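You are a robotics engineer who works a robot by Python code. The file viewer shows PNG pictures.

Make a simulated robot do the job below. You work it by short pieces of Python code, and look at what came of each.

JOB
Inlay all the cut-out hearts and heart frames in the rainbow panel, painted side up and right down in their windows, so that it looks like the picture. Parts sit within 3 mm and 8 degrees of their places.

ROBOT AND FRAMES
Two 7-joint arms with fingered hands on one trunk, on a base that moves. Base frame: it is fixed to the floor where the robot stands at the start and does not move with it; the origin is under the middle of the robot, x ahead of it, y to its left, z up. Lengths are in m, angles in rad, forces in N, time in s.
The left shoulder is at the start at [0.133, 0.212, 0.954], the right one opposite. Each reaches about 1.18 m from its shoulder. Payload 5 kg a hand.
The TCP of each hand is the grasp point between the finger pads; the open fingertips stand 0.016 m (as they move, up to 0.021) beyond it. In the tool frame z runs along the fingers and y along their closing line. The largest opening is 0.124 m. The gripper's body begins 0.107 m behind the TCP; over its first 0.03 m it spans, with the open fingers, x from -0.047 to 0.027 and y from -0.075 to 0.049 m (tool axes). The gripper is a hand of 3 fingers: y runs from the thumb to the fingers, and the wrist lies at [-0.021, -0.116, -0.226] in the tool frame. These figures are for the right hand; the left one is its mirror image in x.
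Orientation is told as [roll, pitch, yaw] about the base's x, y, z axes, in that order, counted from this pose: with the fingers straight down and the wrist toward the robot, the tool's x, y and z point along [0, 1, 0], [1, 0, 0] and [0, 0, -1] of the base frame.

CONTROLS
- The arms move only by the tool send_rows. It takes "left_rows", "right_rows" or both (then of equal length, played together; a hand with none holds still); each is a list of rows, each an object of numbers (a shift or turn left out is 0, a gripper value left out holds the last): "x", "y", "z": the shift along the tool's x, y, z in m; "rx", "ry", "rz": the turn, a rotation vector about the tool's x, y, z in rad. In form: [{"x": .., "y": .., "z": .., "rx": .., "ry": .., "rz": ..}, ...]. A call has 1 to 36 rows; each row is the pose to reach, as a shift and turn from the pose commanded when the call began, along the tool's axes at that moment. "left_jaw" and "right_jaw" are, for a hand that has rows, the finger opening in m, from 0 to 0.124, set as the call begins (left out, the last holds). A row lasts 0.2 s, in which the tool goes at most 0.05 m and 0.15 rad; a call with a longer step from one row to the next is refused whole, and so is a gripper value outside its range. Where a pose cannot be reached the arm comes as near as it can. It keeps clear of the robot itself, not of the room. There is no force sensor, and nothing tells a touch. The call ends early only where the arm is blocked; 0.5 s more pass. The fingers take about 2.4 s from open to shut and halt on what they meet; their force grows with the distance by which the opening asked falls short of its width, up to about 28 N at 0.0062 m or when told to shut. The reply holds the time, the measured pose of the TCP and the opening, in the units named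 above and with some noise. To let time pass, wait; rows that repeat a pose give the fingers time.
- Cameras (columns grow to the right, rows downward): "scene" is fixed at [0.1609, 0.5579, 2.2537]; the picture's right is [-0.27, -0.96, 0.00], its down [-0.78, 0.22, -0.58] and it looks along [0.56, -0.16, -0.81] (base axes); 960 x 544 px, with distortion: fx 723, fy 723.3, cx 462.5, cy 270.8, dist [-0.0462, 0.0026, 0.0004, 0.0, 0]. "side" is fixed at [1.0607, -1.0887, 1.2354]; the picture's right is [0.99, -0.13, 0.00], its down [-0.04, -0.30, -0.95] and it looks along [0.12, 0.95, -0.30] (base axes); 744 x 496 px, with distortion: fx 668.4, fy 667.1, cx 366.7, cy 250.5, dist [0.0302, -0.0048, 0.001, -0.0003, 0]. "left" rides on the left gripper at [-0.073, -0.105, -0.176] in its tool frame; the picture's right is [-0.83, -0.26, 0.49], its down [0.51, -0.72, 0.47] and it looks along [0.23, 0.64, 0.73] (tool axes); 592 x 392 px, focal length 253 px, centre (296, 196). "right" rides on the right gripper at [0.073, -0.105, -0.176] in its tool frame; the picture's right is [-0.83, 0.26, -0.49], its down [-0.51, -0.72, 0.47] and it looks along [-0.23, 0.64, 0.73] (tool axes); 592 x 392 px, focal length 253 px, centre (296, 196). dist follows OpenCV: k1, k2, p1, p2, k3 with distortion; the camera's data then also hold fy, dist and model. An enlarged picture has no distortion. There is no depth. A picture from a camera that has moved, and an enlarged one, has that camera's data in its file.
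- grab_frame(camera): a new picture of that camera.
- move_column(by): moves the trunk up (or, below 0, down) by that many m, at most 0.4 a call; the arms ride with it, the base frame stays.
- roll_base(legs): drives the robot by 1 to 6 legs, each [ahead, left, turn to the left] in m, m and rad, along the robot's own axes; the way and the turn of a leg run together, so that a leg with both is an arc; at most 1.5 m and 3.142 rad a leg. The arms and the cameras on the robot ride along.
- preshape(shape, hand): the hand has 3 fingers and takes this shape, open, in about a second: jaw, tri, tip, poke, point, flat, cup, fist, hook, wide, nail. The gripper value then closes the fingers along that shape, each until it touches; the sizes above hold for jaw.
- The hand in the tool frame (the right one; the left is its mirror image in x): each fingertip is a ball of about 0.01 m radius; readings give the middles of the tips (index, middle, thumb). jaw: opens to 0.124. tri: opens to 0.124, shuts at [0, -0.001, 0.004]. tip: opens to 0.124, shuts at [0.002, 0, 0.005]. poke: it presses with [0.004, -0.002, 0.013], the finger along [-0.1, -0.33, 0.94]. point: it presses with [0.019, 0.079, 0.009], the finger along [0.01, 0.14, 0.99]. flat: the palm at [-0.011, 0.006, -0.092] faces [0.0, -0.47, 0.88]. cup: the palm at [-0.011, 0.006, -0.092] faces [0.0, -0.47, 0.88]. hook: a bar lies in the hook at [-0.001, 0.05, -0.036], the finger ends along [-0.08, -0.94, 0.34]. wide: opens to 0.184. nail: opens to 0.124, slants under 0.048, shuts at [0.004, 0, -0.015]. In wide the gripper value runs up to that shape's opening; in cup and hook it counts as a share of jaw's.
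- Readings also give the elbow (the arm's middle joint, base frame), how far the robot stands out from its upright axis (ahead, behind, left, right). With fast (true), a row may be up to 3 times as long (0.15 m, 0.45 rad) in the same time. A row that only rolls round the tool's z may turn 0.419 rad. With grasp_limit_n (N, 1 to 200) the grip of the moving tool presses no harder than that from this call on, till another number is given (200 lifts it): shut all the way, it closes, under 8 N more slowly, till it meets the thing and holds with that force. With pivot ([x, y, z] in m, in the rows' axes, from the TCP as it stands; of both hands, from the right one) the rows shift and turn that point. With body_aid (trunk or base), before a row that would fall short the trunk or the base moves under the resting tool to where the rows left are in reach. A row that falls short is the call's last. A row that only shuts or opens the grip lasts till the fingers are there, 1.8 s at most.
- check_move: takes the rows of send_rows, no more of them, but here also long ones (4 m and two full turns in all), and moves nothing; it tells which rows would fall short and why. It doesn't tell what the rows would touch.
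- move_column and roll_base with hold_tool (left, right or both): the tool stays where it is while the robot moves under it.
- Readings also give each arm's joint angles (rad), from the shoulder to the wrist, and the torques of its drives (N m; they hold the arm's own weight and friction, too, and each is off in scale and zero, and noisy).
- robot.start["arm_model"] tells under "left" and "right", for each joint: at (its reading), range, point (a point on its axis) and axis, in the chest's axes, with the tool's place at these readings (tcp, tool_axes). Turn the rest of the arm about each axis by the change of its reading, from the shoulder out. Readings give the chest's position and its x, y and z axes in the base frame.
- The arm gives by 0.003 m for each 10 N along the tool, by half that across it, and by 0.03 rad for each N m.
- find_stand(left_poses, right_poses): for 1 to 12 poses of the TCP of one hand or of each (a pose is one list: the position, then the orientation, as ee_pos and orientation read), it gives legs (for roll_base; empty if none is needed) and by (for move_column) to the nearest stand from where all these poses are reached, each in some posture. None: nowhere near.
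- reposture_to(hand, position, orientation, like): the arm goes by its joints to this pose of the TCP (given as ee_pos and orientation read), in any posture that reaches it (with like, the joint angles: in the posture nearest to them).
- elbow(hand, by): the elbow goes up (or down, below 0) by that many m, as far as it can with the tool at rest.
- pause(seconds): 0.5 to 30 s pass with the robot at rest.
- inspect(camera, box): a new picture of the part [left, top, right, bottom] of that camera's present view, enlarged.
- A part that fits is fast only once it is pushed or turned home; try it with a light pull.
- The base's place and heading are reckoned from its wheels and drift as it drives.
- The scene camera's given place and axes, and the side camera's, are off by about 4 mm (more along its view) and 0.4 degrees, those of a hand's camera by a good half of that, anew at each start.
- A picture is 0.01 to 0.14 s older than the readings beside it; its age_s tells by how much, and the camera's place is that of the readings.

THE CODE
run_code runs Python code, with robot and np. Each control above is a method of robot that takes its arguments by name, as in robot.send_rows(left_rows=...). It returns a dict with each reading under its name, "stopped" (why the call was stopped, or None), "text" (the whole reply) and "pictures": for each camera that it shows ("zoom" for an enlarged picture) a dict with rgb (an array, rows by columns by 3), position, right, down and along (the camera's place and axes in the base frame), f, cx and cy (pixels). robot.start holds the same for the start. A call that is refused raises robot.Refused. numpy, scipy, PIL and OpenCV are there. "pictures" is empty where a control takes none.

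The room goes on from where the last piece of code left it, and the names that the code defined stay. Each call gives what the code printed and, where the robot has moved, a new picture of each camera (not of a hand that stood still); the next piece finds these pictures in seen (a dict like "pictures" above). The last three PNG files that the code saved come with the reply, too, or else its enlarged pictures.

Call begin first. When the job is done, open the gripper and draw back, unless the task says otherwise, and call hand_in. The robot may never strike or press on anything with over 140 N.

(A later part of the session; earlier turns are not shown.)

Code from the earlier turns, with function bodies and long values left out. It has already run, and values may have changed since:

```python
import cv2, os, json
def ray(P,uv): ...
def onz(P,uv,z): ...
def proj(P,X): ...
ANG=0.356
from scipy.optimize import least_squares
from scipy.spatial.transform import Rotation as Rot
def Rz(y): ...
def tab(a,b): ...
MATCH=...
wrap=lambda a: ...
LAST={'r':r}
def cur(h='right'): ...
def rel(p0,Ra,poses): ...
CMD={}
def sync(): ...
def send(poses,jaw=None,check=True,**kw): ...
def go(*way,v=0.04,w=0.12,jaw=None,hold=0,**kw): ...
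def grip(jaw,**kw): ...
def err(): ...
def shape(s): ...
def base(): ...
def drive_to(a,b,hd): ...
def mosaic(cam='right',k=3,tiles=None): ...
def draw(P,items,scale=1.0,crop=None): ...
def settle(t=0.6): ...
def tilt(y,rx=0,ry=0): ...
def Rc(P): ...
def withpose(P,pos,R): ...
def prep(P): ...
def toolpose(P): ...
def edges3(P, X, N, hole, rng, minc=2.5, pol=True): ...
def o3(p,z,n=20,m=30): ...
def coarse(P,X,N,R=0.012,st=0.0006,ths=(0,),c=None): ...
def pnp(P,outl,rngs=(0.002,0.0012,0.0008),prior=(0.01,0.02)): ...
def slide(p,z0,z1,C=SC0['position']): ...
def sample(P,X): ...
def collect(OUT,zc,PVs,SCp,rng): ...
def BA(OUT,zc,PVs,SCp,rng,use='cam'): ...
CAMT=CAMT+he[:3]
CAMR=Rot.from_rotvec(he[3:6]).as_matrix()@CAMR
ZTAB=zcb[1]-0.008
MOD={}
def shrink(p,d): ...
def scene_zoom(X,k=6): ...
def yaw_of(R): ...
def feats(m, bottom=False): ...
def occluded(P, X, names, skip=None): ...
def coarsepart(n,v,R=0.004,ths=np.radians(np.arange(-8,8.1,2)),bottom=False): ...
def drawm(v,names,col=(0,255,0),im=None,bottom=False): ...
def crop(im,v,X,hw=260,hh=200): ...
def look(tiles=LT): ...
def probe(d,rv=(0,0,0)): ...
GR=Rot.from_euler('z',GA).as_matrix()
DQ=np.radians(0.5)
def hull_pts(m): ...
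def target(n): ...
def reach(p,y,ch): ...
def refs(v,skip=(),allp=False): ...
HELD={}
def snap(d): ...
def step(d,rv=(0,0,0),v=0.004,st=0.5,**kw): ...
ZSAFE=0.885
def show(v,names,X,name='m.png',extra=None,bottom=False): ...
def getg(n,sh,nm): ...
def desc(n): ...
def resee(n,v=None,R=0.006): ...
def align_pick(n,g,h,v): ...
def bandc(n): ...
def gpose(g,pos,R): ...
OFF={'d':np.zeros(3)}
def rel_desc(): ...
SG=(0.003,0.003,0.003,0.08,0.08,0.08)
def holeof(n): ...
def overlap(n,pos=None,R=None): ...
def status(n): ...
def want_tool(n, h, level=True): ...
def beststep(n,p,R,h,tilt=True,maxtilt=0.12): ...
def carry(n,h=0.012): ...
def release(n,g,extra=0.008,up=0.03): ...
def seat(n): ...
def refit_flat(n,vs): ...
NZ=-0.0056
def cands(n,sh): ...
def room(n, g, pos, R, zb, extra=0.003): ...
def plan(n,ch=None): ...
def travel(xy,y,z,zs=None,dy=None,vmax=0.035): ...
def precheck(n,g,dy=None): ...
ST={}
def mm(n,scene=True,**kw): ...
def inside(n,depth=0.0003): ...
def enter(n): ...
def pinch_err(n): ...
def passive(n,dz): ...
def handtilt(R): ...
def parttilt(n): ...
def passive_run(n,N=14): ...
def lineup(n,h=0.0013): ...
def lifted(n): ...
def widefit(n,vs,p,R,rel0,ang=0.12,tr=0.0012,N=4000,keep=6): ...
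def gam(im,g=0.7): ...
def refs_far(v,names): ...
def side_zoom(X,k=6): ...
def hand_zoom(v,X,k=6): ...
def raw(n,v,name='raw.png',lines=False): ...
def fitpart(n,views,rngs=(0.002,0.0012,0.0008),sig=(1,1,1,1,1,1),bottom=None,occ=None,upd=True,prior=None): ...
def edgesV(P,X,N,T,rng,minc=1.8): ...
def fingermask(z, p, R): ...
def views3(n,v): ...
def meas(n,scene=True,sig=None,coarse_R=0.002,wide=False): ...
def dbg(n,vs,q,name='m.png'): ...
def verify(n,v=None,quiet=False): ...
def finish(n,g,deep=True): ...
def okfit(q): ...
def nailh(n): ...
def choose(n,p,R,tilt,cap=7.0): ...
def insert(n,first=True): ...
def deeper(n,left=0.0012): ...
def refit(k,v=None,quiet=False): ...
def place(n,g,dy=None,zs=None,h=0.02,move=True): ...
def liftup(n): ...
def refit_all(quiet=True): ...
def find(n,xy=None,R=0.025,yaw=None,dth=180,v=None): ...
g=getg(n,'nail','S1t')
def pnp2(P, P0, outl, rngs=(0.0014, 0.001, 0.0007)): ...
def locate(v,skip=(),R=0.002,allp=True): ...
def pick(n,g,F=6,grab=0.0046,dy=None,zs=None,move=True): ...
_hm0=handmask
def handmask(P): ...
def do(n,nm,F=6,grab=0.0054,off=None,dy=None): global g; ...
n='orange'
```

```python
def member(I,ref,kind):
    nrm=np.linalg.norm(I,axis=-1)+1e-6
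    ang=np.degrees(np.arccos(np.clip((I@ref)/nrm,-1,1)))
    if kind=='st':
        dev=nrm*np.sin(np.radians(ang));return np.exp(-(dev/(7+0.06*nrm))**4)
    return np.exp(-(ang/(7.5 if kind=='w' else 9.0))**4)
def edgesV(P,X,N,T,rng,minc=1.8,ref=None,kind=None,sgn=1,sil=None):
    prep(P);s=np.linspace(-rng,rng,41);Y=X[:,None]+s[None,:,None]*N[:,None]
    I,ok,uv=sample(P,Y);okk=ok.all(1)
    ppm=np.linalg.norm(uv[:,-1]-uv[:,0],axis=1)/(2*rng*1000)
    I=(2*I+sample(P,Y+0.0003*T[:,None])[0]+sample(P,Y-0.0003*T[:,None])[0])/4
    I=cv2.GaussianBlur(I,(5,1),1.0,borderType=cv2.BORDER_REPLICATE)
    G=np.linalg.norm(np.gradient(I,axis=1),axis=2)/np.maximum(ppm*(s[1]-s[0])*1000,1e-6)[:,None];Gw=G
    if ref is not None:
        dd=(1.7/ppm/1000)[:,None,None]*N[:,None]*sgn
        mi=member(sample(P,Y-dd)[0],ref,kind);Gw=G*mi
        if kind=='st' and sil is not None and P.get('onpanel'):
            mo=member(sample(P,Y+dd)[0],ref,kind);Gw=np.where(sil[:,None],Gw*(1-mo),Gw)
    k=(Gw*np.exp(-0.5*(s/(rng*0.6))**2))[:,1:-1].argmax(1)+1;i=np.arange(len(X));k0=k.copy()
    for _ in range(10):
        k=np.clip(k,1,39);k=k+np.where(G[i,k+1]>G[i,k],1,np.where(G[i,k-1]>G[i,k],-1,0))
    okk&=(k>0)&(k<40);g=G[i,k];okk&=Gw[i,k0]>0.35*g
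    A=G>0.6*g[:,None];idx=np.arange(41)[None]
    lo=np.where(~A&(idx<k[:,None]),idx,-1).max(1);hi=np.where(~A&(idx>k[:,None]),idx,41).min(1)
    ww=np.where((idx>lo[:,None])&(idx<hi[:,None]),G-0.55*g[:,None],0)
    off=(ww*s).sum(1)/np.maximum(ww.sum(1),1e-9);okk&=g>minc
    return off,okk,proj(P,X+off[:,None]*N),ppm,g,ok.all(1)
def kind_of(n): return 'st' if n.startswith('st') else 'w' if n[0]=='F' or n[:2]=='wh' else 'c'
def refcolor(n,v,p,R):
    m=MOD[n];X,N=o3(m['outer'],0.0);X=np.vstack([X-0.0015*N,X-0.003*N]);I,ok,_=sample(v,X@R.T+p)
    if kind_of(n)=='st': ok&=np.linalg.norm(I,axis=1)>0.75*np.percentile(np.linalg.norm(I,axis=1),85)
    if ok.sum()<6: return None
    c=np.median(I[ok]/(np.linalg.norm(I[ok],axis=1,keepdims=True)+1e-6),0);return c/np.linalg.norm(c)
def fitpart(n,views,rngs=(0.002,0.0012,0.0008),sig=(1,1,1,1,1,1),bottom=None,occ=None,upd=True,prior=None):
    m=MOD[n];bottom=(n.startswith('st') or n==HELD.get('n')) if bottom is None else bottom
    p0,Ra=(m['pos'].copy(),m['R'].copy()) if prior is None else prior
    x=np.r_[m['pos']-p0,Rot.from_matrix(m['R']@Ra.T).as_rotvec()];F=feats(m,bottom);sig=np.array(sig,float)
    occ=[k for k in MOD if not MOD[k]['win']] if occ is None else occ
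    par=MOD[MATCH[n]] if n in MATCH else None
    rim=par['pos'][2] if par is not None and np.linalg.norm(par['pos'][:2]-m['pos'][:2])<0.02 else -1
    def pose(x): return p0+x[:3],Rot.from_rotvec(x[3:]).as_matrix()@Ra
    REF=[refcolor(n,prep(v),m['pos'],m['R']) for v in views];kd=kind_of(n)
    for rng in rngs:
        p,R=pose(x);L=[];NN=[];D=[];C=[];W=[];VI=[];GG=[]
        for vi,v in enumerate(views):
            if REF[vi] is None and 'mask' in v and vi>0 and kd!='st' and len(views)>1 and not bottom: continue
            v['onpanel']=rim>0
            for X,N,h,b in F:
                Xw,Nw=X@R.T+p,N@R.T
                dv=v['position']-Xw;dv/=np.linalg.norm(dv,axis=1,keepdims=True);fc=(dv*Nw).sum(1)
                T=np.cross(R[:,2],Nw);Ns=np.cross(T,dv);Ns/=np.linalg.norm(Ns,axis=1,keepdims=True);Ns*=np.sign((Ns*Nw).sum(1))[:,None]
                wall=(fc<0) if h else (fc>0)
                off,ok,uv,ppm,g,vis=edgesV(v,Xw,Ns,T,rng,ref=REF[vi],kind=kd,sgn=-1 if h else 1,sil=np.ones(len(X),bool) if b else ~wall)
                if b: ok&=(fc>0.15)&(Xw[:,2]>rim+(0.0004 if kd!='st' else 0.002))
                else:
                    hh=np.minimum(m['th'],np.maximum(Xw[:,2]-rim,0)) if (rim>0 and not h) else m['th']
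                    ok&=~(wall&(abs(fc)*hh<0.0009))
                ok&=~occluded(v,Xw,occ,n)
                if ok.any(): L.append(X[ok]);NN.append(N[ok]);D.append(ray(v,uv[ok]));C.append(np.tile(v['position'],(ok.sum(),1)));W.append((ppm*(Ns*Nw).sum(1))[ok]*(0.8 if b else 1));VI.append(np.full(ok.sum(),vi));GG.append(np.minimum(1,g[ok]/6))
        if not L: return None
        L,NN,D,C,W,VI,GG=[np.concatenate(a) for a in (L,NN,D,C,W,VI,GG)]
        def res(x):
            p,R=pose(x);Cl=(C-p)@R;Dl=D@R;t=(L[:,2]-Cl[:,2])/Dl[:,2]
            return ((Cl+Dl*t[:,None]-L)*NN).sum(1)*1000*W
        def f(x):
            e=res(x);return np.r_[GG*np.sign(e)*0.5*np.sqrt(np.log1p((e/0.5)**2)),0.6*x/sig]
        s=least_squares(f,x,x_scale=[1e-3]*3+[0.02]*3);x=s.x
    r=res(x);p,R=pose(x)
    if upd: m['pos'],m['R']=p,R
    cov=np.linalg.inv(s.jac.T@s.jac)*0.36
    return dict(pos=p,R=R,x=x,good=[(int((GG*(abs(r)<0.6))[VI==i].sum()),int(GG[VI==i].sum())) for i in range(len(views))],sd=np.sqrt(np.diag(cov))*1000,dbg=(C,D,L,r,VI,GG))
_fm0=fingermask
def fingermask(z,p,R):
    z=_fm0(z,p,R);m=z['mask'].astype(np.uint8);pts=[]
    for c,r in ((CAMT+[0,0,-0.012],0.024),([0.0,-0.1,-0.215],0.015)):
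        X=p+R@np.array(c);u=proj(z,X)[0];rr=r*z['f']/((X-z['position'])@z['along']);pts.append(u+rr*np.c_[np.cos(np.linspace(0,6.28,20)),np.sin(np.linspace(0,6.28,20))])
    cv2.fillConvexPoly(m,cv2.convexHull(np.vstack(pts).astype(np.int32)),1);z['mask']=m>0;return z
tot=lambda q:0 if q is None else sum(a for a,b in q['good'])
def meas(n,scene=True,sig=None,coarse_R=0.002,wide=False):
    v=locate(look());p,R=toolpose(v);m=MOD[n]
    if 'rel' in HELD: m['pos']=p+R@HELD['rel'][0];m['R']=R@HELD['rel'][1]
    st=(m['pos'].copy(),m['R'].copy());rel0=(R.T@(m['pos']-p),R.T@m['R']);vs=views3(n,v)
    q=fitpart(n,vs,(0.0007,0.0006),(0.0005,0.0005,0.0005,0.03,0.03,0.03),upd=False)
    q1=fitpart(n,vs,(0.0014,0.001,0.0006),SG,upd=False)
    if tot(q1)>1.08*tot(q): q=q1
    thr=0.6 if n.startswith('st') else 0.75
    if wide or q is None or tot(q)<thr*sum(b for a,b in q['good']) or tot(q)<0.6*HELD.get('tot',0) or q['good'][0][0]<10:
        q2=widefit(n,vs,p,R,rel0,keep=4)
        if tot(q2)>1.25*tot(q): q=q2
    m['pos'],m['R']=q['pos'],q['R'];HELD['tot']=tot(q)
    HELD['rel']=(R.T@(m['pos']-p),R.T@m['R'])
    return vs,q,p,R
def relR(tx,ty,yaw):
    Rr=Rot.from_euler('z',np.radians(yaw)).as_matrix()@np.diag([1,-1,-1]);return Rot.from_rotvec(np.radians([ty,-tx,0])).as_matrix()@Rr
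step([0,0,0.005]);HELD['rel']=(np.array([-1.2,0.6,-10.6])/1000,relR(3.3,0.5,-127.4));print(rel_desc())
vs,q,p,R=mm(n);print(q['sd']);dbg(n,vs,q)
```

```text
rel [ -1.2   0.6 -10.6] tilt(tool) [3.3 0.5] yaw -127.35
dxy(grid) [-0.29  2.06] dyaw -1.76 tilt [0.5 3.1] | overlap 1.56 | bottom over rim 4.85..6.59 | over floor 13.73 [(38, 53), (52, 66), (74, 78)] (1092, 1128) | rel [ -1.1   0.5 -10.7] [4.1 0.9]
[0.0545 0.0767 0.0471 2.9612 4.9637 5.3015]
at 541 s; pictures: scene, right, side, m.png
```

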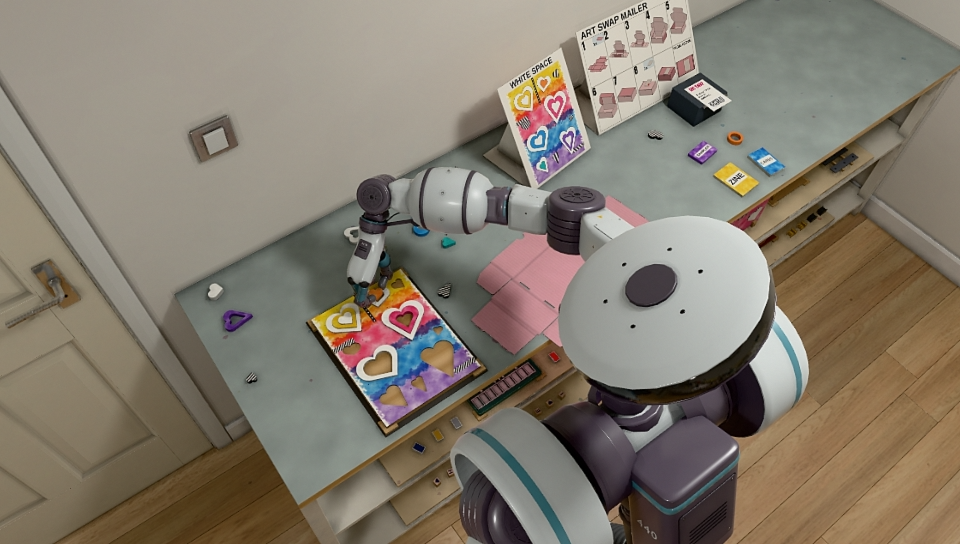

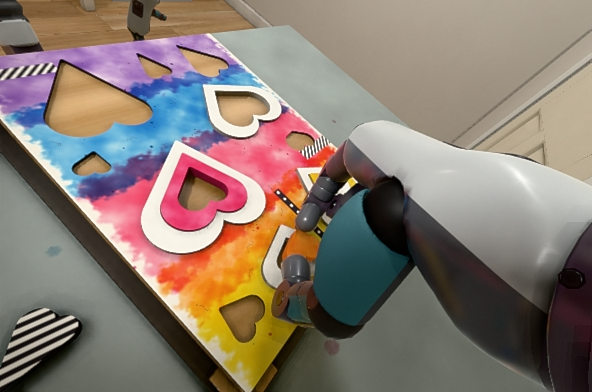

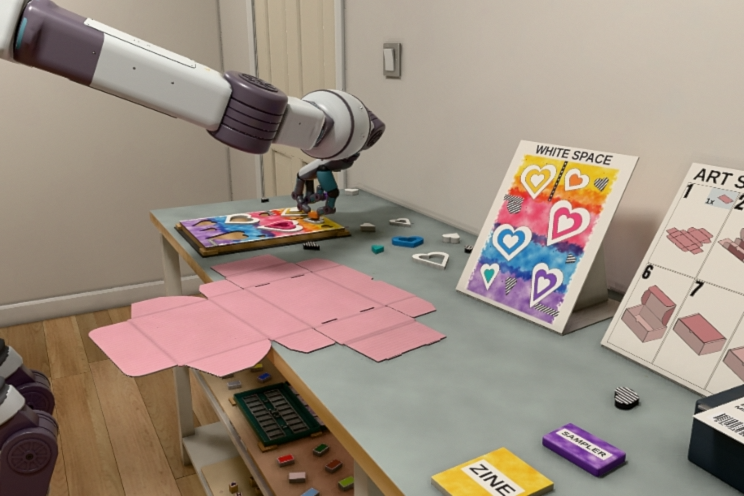

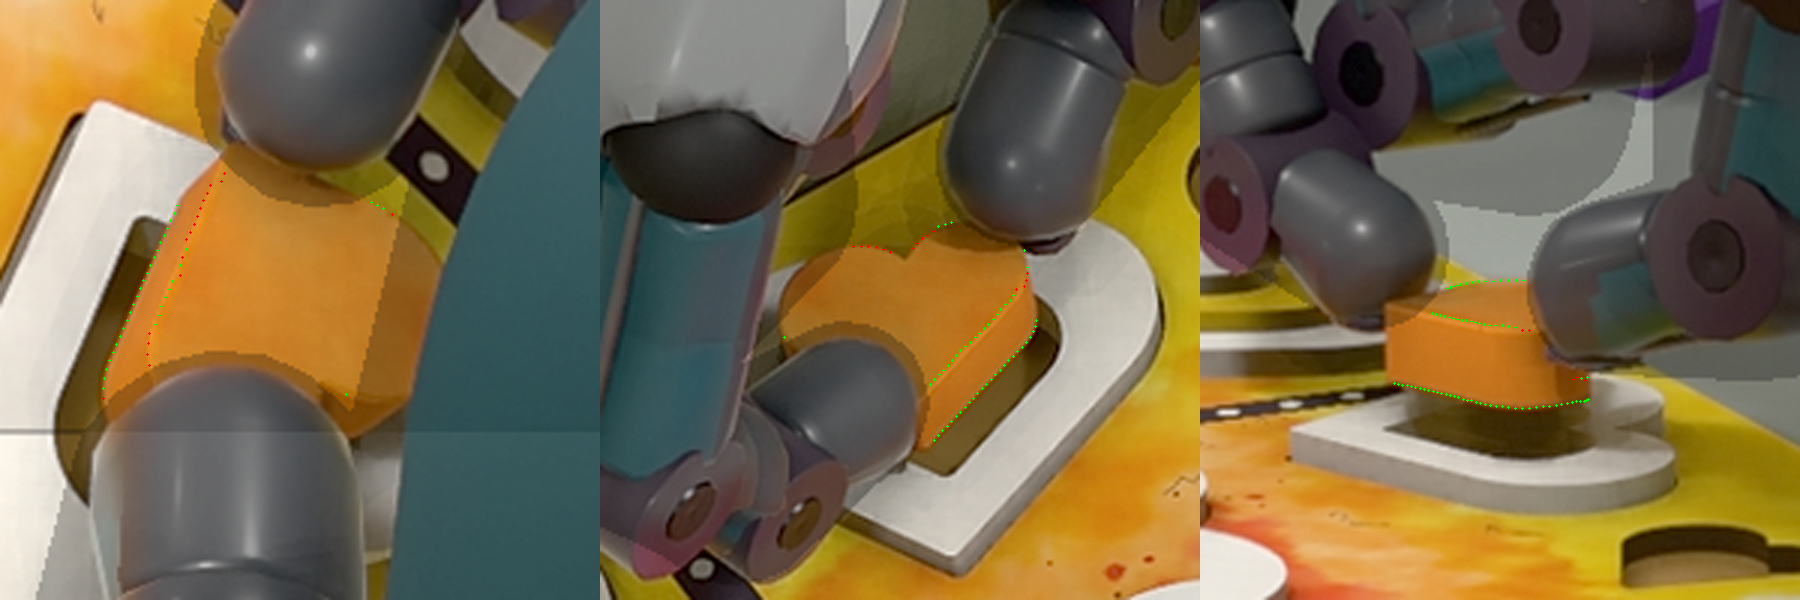

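```python
if insert(n,False): finish(n,g)
else: print('NOT IN');dbg(n,ST['vs'],ST['q'])
```

```text
dxy(grid) [-0.15 -0.1 ] dyaw -0.33 tilt [-1.5 -1.1] | overlap -0.27 | bottom over rim 1.89..2.74 | over floor 10.29 [(50, 54), (32, 62), (68, 73)] (1102, 1141) | rel [ -0.7   0.3 -11. ] [5.7 1.8]
dxy(grid) [-1.24 -0.17] dyaw 0.25 tilt [-0.2  0.1] | overlap 0.60 | bottom over rim 0.79..0.89 | over floor 8.82 [(46, 56), (60, 66), (46, 75)] (1078, 1118) | rel [ -0.6   0.8 -10.6] [5.6 2. ]
dxy(grid) [-0.68 -0.35] dyaw 1.17 tilt [ 2.6 -0.4] | overlap 0.29 | bottom over rim -0.27..1.06 | over floor 8.38 [(30, 55), (50, 65), (46, 63)] (1081, 1122) | rel [ -0.5   0.6 -10.1] [ 4.7 -0.6]
dxy(grid) [0.88 0.16] dyaw 1.45 tilt [ 0.3 -1.7] | overlap 0.63 | bottom over rim -0.07..0.92 | over floor 8.41 [(26, 37), (41, 48), (35, 45)] (1082, 1119) | rel [ -0.8   0.7 -10.2] [6.9 0.7]
dxy(grid) [1.72 0.22] dyaw 0.96 tilt [-0.3 -1.5] | overlap 1.40 | bottom over rim -0.57..0.24 | over floor 7.80 [(25, 30), (41, 43), (34, 35)] (1082, 1119) | rel [ -0.9   0.8 -10.3] [7.1 1.3]
dxy(grid) [-0.78  0.36] dyaw 0.12 tilt [-0.  -1.7] | overlap 0.43 | bottom over rim -0.99..-0.04 | over floor 7.46 [(26, 30), (41, 43), (32, 37)] (1099, 1138) | rel [ -0.9   0.8 -10.2] [7.1 0.9]
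dxy(grid) [-0.72  0.28] dyaw 0.07 tilt [-0.2 -1.7] | overlap 0.34 | bottom over rim -2.00..-1.03 | over floor 6.46 [(23, 30), (41, 43), (33, 35)] (1049, 1114) | rel [ -0.8   0.7 -10.2] [7.2 1. ]
dxy(grid) [-0.57  0.36] dyaw -0.19 tilt [-0.4 -1.4] | overlap 0.22 | bottom over rim -4.84..-4.04 | over floor 3.52 [(26, 30), (42, 44), (32, 36)] (1030, 1095) | rel [ -0.9   0.9 -10.2] [7.1 1.3]
orange dxy(grid) [-0.44  0.42] dyaw 0.04 tilt [-0.3 -0.3] | overlap 0.17 | bottom over rim -8.37..-8.18 | over floor -0.30 [(34, 34), (65, 67), (90, 94)] [0.04 0.05 0.03 2.55 3.2  5.17] (0.14, 1087, 1159, 1175)
SEATED dxy(grid) [-0.55  0.12] dyaw 0.08 tilt [-0. -0.] | overlap 0.12 | bottom over rim -8.00..-8.00 | over floor -0.01
at 554 s; pictures: scene, right, side, m.png
```

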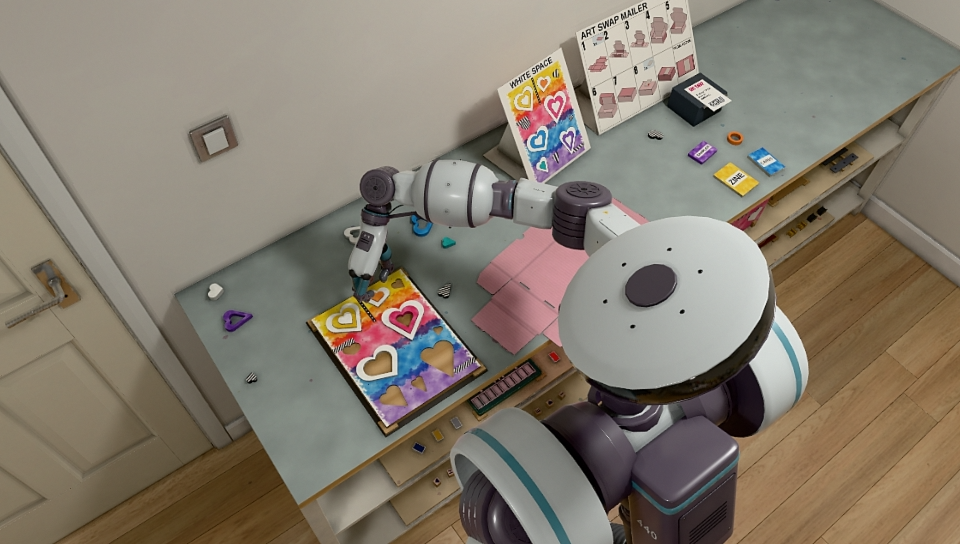

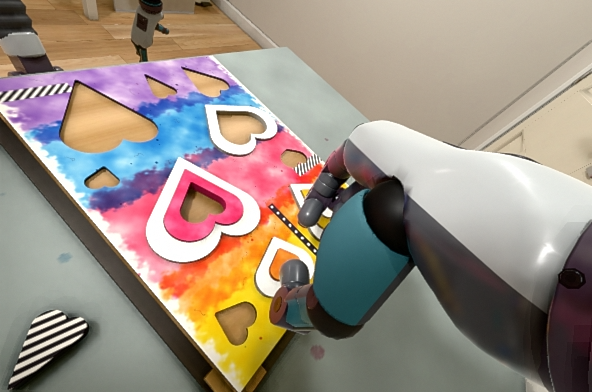

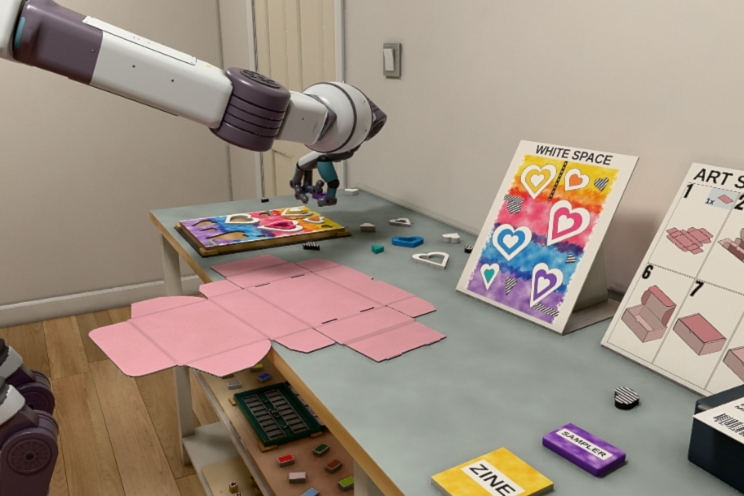

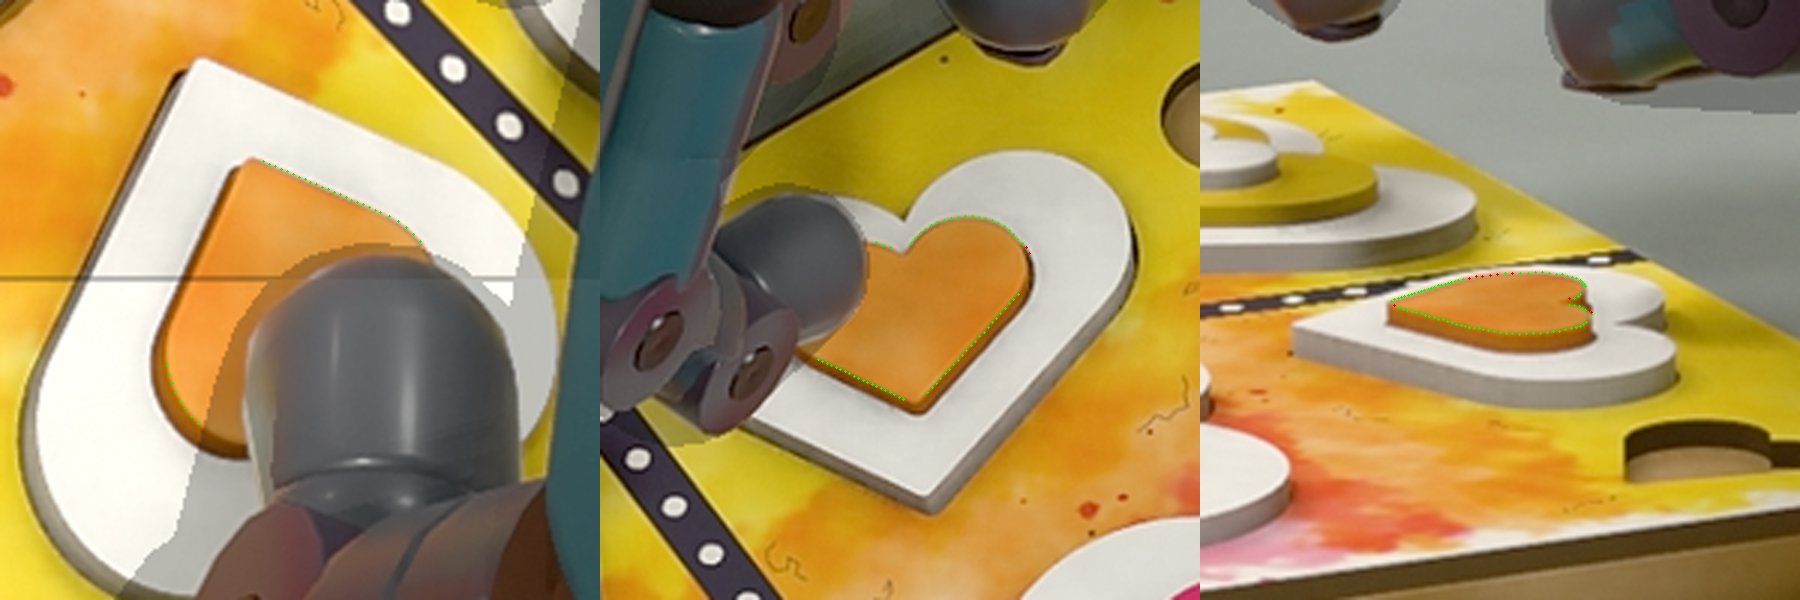

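```python
BIAS={'b':np.zeros(3),'exp':None}
def step(d,rv=(0,0,0),v=0.004,st=0.5,**kw):
    d=snap(d);rv=GR@(np.round(GR.T@np.array(rv,float)/DQ)*DQ);b=BIAS['b'].copy();BIAS['b'][:]=0
    r=go((CMD['p']+d+b,Rot.from_rotvec(rv).as_matrix()@CMD['R']),v=v+0.0008,check=False,**kw)
    if BIAS['exp'] is not None: BIAS['exp']=BIAS['exp']+d
    if st: settle(st)
    return d,rv
def mm(n,scene=True,**kw):
    vs,q,p,R=meas(n,**kw);ST.update(vs=vs,q=q,p=p,R=R);note=''
    if BIAS['exp'] is not None and vs[0]['fit'][1]>200:
        e=GR.T@(p-BIAS['exp'])*1000
        if abs(e).max()<1.6:
            b=np.where(abs(e)>0.65,0.4*np.sign(e),0)
            if overlap(n)[1].min()<0.0003: b[2]=0
            if b.any(): BIAS['b']=GR@b/1000;note='recentre %s'%b
    BIAS['exp']=p.copy()
    print(status(n),q['good'],vs[0]['fit'][1],'| rel',(HELD['rel'][0]*1000).round(1),np.degrees(HELD['rel'][1][:2,2]).round(1),note);return vs,q,p,R
n='wh4';do(n,'S2f',F=5)
```

```text
wh4 S2f OK
seen (0.19, 236, 256, 270) ([(105, 111), (49, 51), (105, 143)], array([ 0. , -0.1,  2.2])) [-1.9  0.6  0.3]
over (0.17, 158, 188, 196) [0.2 0.6 4.6] [-2.6  1.6  0.7]
grab depth 5.4
grip 0.0295 of 0.0373
pos [1436.5  348.2] top-tab 13.66 tilt [-0.45 -0.25] yaw -127.52 [(46, 66), (39, 39), (81, 99)] rel [ 3.33  2.41 -9.9 ] tilt(tool) [-0.51 -0.43] yaw -144.95
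pos [1437.39  348.88] top-tab 16.88 tilt [-0.07  3.05] yaw -127.81 [(49, 66), (40, 40), (62, 98)] rel [ 3.61  2.29 -9.87] tilt(tool) [ 2.8  -0.23] yaw -144.67
pos [1437.18  349.11] top-tab 27.09 tilt [0.43 3.35] yaw -127.90 [(47, 67), (36, 38), (69, 98)] rel [ 3.61  2.18 -9.81] tilt(tool) [3.1  0.26] yaw -144.59 0.0293
dxy(grid) [2.32 1.16] dyaw -1.15 tilt [-6.3 -8.2] | overlap 1.95 | bottom over rim 15.90..22.82 | over floor 30.28 [(59, 66), (51, 55), (55, 88)] 786 | rel [ 3.9  2.5 -8.8] [10.1  0.7] 
refit pink [(68, 70), (179, 180), (64, 64)] [-0.02  0.01  0.42]
dxy(grid) [-0.33 -0.71] dyaw 1.39 tilt [-1.3 -3.3] | overlap 0.56 | bottom over rim 4.69..6.96 | over floor 16.68 [(61, 66), (77, 80), (47, 81)] 728 | rel [ 4.   1.9 -9. ] [10.4  0.2] recentre [-0.4  0.   0. ]
dxy(grid) [-0.31  0.43] dyaw -0.09 tilt [-1.2 -3.1] | overlap 0.07 | bottom over rim 1.77..3.91 | over floor 13.69 [(61, 65), (77, 82), (42, 78)] 710 | rel [ 3.9  1.8 -8.9] [10.2  0.1] 
dxy(grid) [-0.41  0.54] dyaw -0.12 tilt [-1.4 -3.2] | overlap 0.21 | bottom over rim 0.71..2.98 | over floor 12.70 [(62, 66), (81, 82), (45, 79)] 696 | rel [ 3.9  2.  -8.9] [10.3  0.2] 
dxy(grid) [-0.34 -0.39] dyaw -0.20 tilt [-1.6 -3.4] | overlap -0.04 | bottom over rim 0.65..3.09 | over floor 12.73 [(63, 66), (79, 83), (46, 80)] 683 | rel [ 3.9  2.  -9. ] [10.6  0.2] 
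dxy(grid) [-0.51 -0.34] dyaw -0.15 tilt [-1.2 -3.3] | overlap -0.03 | bottom over rim -0.34..1.93 | over floor 11.62 [(39, 40), (50, 53), (46, 49)] 693 | rel [ 3.9  2.  -8.9] [10.4  0. ] 
dxy(grid) [-0.44 -0.4 ] dyaw -0.12 tilt [-1.1 -3.3] | overlap 0.00 | bottom over rim -1.22..0.98 | over floor 10.69 [(35, 40), (48, 53), (47, 48)] 697 | rel [ 4.   1.9 -8.9] [10.3 -0.1] 
dxy(grid) [-0.49 -0.33] dyaw -0.06 tilt [-1.1 -3.3] | overlap -0.06 | bottom over rim -2.21..-0.01 | over floor 9.70 [(35, 40), (50, 53), (47, 47)] 673 | rel [ 4.   1.9 -8.9] [10.3 -0.1] 
dxy(grid) [-0.59 -0.21] dyaw -0.13 tilt [-1.2 -3.3] | overlap -0.05 | bottom over rim -3.24..-1.02 | over floor 8.69 [(40, 40), (51, 54), (48, 48)] 682 | rel [ 3.9  2.1 -8.9] [10.3 -0. ] 
dxy(grid) [-0.66 -0.05] dyaw -2.31 tilt [-3.3 -2.8] | overlap 0.54 | bottom over rim -9.86..-6.96 | over floor 2.65 [(38, 38), (31, 32), (49, 49)] 624 | rel [ 4.1  2.6 -8.8] [11.1  2. ] 
wh4 dxy(grid) [-0.75  0.15] dyaw -2.26 tilt [-0.1 -0.3] | overlap 0.74 | bottom over rim -11.16..-10.96 | over floor -0.08 [(45, 45), (46, 46), (94, 94)] [0.05 0.04 0.03 1.75 2.22 3.67] (0.13, 692, 778, 797)
SEATED dxy(grid) [-0.79  0.06] dyaw -2.28 tilt [-0. -0.] | overlap 0.73 | bottom over rim -11.00..-11.00 | over floor -0.01
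at 597 s; pictures: scene, right, side, pick.png, m.png
```

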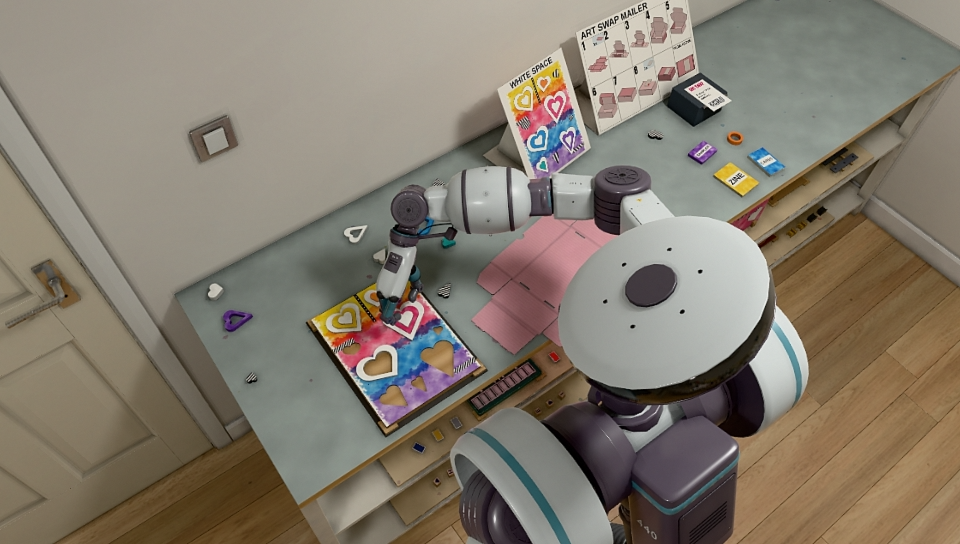

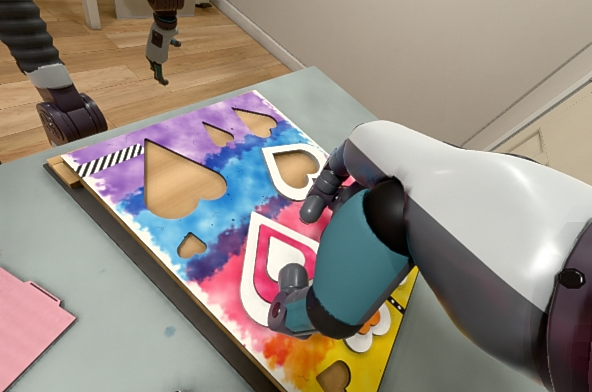

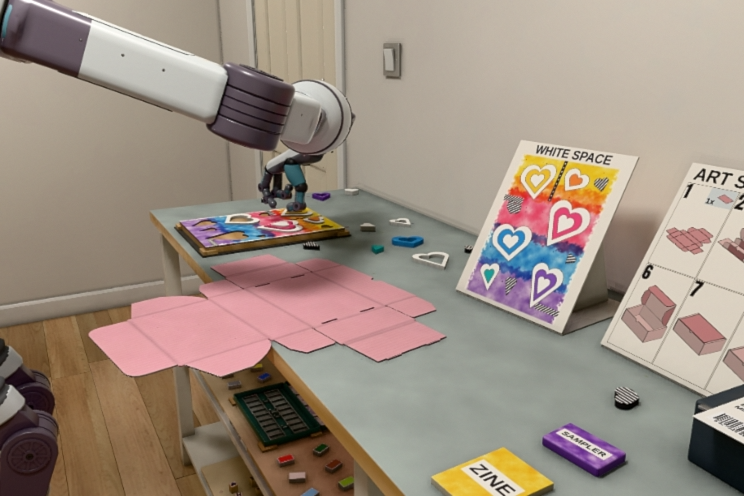

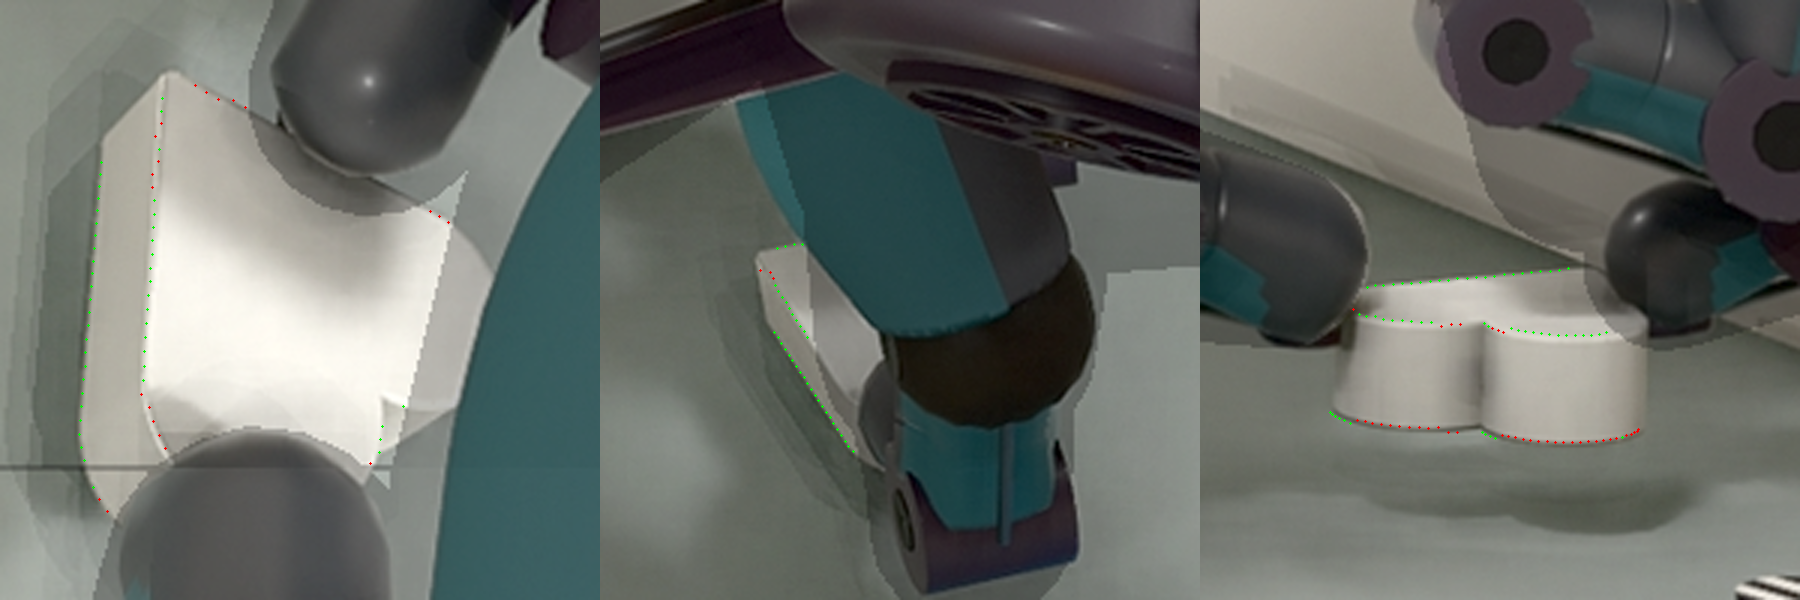

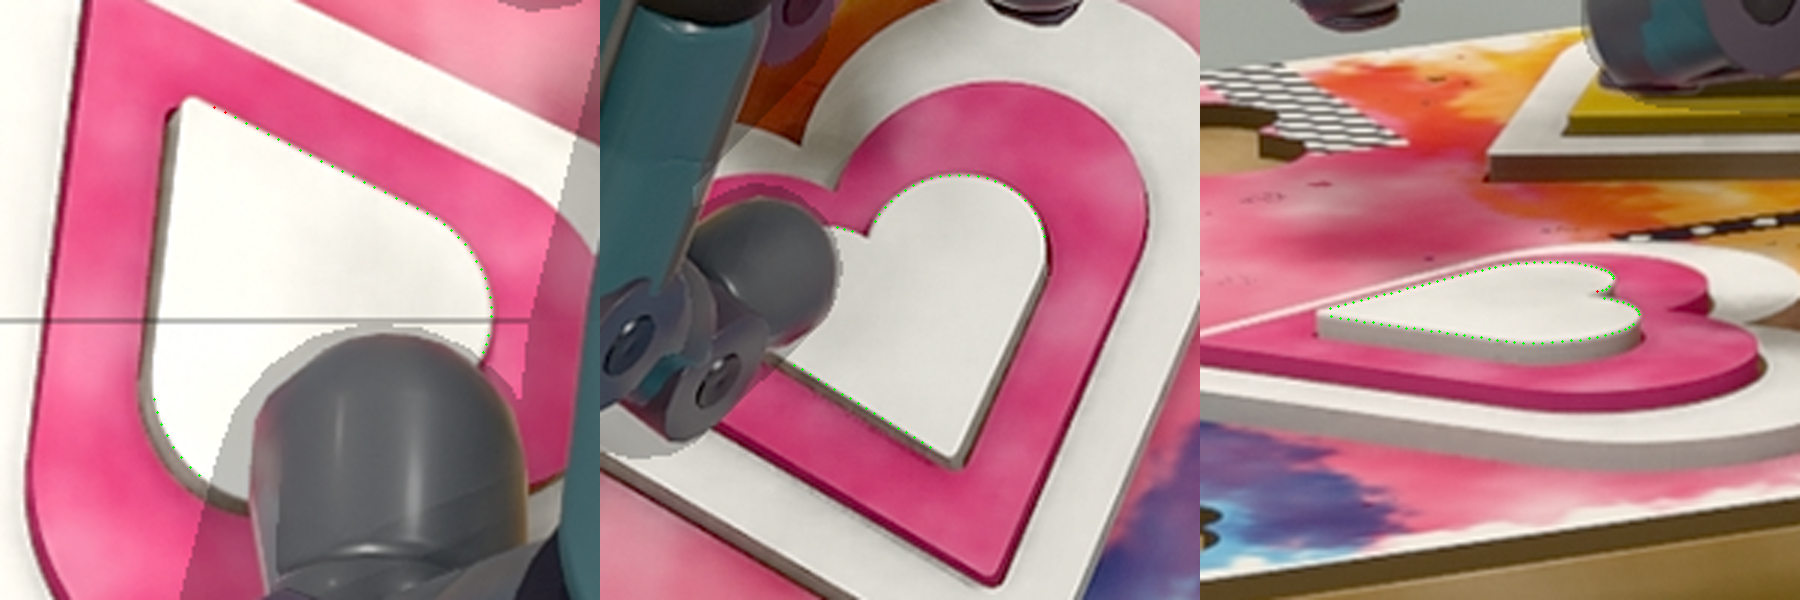

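```python
travel(tab(0.33,0.55),ANG+0.6,0.88)
refit_all(False)
for k,nm in [('blue','B2t'),('Fteal','B2t'),('Fc','B2t'),('st2','S2t'),('st2','S1t'),('st2','LL+'),('wh3','S2t'),('teal','S1t'),('st3','S1f'),('st3','S1t'),('st1','LL-')]:
    gg=getg(k,'nail',nm);c0,y0=gpose(gg,MOD[k]['pos'],MOD[k]['R']);c1,y1=gpose(gg,*target(k));print(np.degrees(wrap(np.array([y0,y1])-ANG)).round(),end=' ');precheck(k,gg)
```

```text
refit wh2 [(72, 73), (91, 95)] [ 0.01  0.01 -0.19]
refit Fa [(76, 76), (117, 125)] [0.   0.   0.08]
refit Fb [(169, 169), (165, 171)] [-0.    0.    0.02]
refit pink [(65, 68), (71, 73)] [ -0.76  -0.07 -22.28]
refit orange [(88, 90), (69, 94)] [ 0.05  0.06 -2.87]
refit wh4 [(69, 69), (88, 94)] [-0.11  0.08  1.63]
refit yellow [(72, 73), (72, 79)] [0.01 0.05 0.27]
refit Forange [(92, 92), (128, 134)] [-0.02 -0.02  0.99]
refit Fd [(72, 72), (121, 124)] [-0.28 -0.2  -5.25]
[ 36. -22.] blue B2t OK
[ 34. -41.] Fteal B2t OK
[ 17. -67.] Fc B2t OK
[ 49. -61.] st2 S2t OK
[-178.   72.] st2 S1t OK
[-150.  101.] st2 LL+ OK
[ 58. -67.] wh3 S2t OK
[112.  81.] teal S1t OK
[  25. -101.] st3 S1f OK
[-155.   79.] st3 S1t right hand would fall short: row 6, 7, 8, 9, 10, 11, 12, 13, 14, 15, 16, 17, 18, 19, 20 (row 6: the arm is stretched; short by 0.022 m and 0.244 rad; another posture of the arm reaches the last pose; with body_aid the robot looks for a place from which the rows are in reach)
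[  63. -118.] st1 LL- right hand would fall short: row 25, 26, 27 (row 25: joint 3, 7 at its end (1 is at the shoulder); short by 0.024 m and 0.175 rad; another posture of the arm reaches the last pose; with body_aid the robot looks for a place from which the rows are in reach)
at 603 s; pictures: scene, right, side, 2514_zoom.png, 2515_zoom.png, 2516_zoom.png
```

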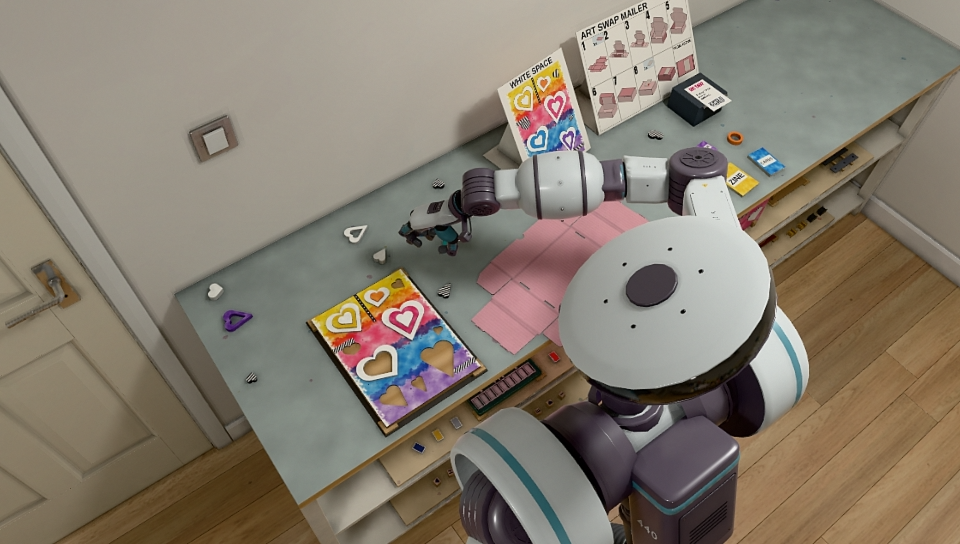

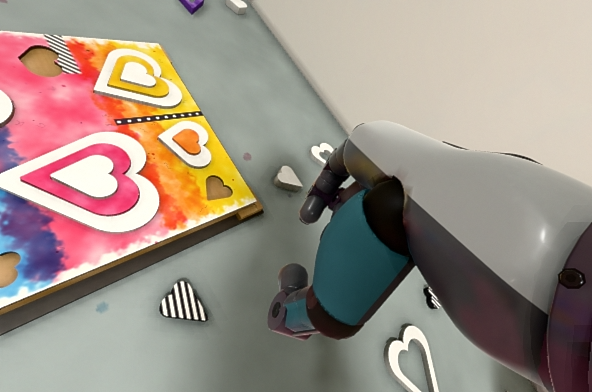

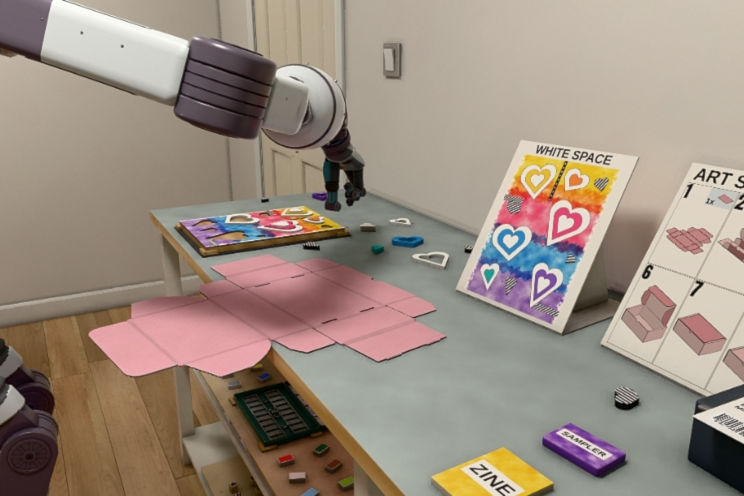

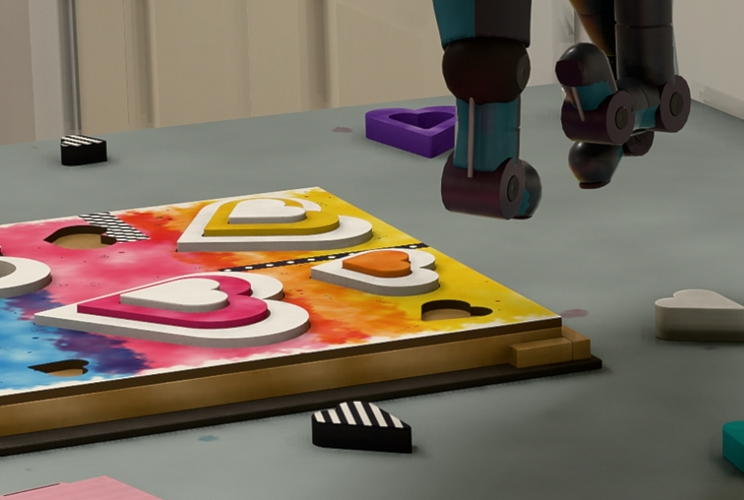

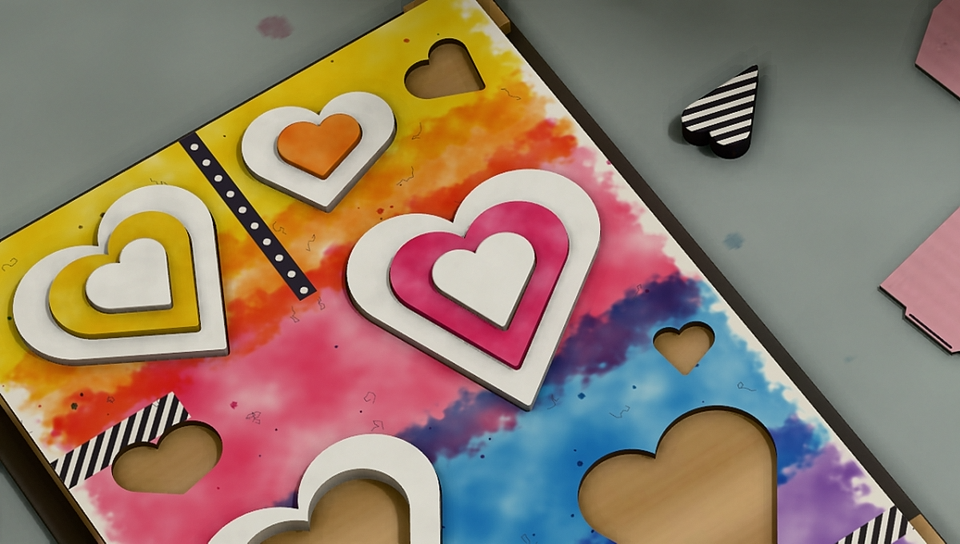

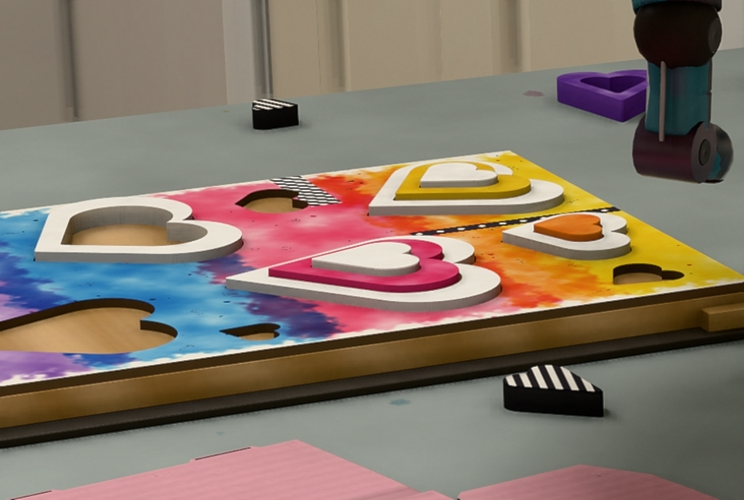

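```python
n='blue';do(n,'B2t',F=7,grab=0.0052)
```

```text
blue B2t OK
seen (0.13, 730, 773, 803) ([(105, 109), (179, 183), (179, 240)], array([0. , 0. , 0.2])) [-0.7  1.7  0.5]
over (0.15, 678, 721, 737) [0.6 1.  5.1] [-0.1  1.3  0.9]
grab depth 4.9
grip 0.0023 of 0.0094
pos [1333.26  341.88] top-tab 10.63 tilt [-0.08  0.05] yaw 95.53 [(77, 78), (107, 107), (102, 107)] rel [ 5.35 19.06 -9.3 ] tilt(tool) [-0.12  0.16] yaw 50.85
pos [1330.96  341.99] top-tab 13.99 tilt [-3.54  3.5 ] yaw 100.42 [(79, 81), (113, 116), (92, 100)] rel [ 7.06 18.12 -8.38] tilt(tool) [4.65 1.03] yaw 46.01
pos [1331.25  342.41] top-tab 23.79 tilt [-3.95  3.8 ] yaw 100.71 [(79, 82), (113, 114), (106, 112)] rel [ 7.16 18.21 -8.26] tilt(tool) [5.15 1.05] yaw 45.71 0.0021
dxy(grid) [-2.32 -1.54] dyaw 4.61 tilt [11.3 -5.9] | overlap 2.76 | bottom over rim 9.49..25.38 | over floor 25.62 [(9, 13), (0, 0), (34, 53)] 1043 | rel [ 7.2 16.5 -5.7] [-7.3 10.7] 
refit Fb [(0, 0), (124, 125), (61, 61)] [ 0.   -0.01  1.1 ]
dxy(grid) [-4.21  5.55] dyaw 17.20 tilt [ 6.9 -2.8] | overlap 8.38 | bottom over rim 1.62..10.98 | over floor 14.34 [(22, 49), (0, 0), (43, 83)] 1119 | rel [12.7 13.  -4. ] [-6.9 12.5] 
dxy(grid) [-3.96  5.65] dyaw 16.37 tilt [ 6.3 -3.2] | overlap 8.22 | bottom over rim 1.82..10.72 | over floor 14.25 [(25, 48), (0, 0), (43, 76)] 1088 | rel [12.7 13.2 -3.9] [-7.3 11.9] 
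bad fit
NOT IN
at 630 s; pictures: scene, right, side, pick.png, m.png
```

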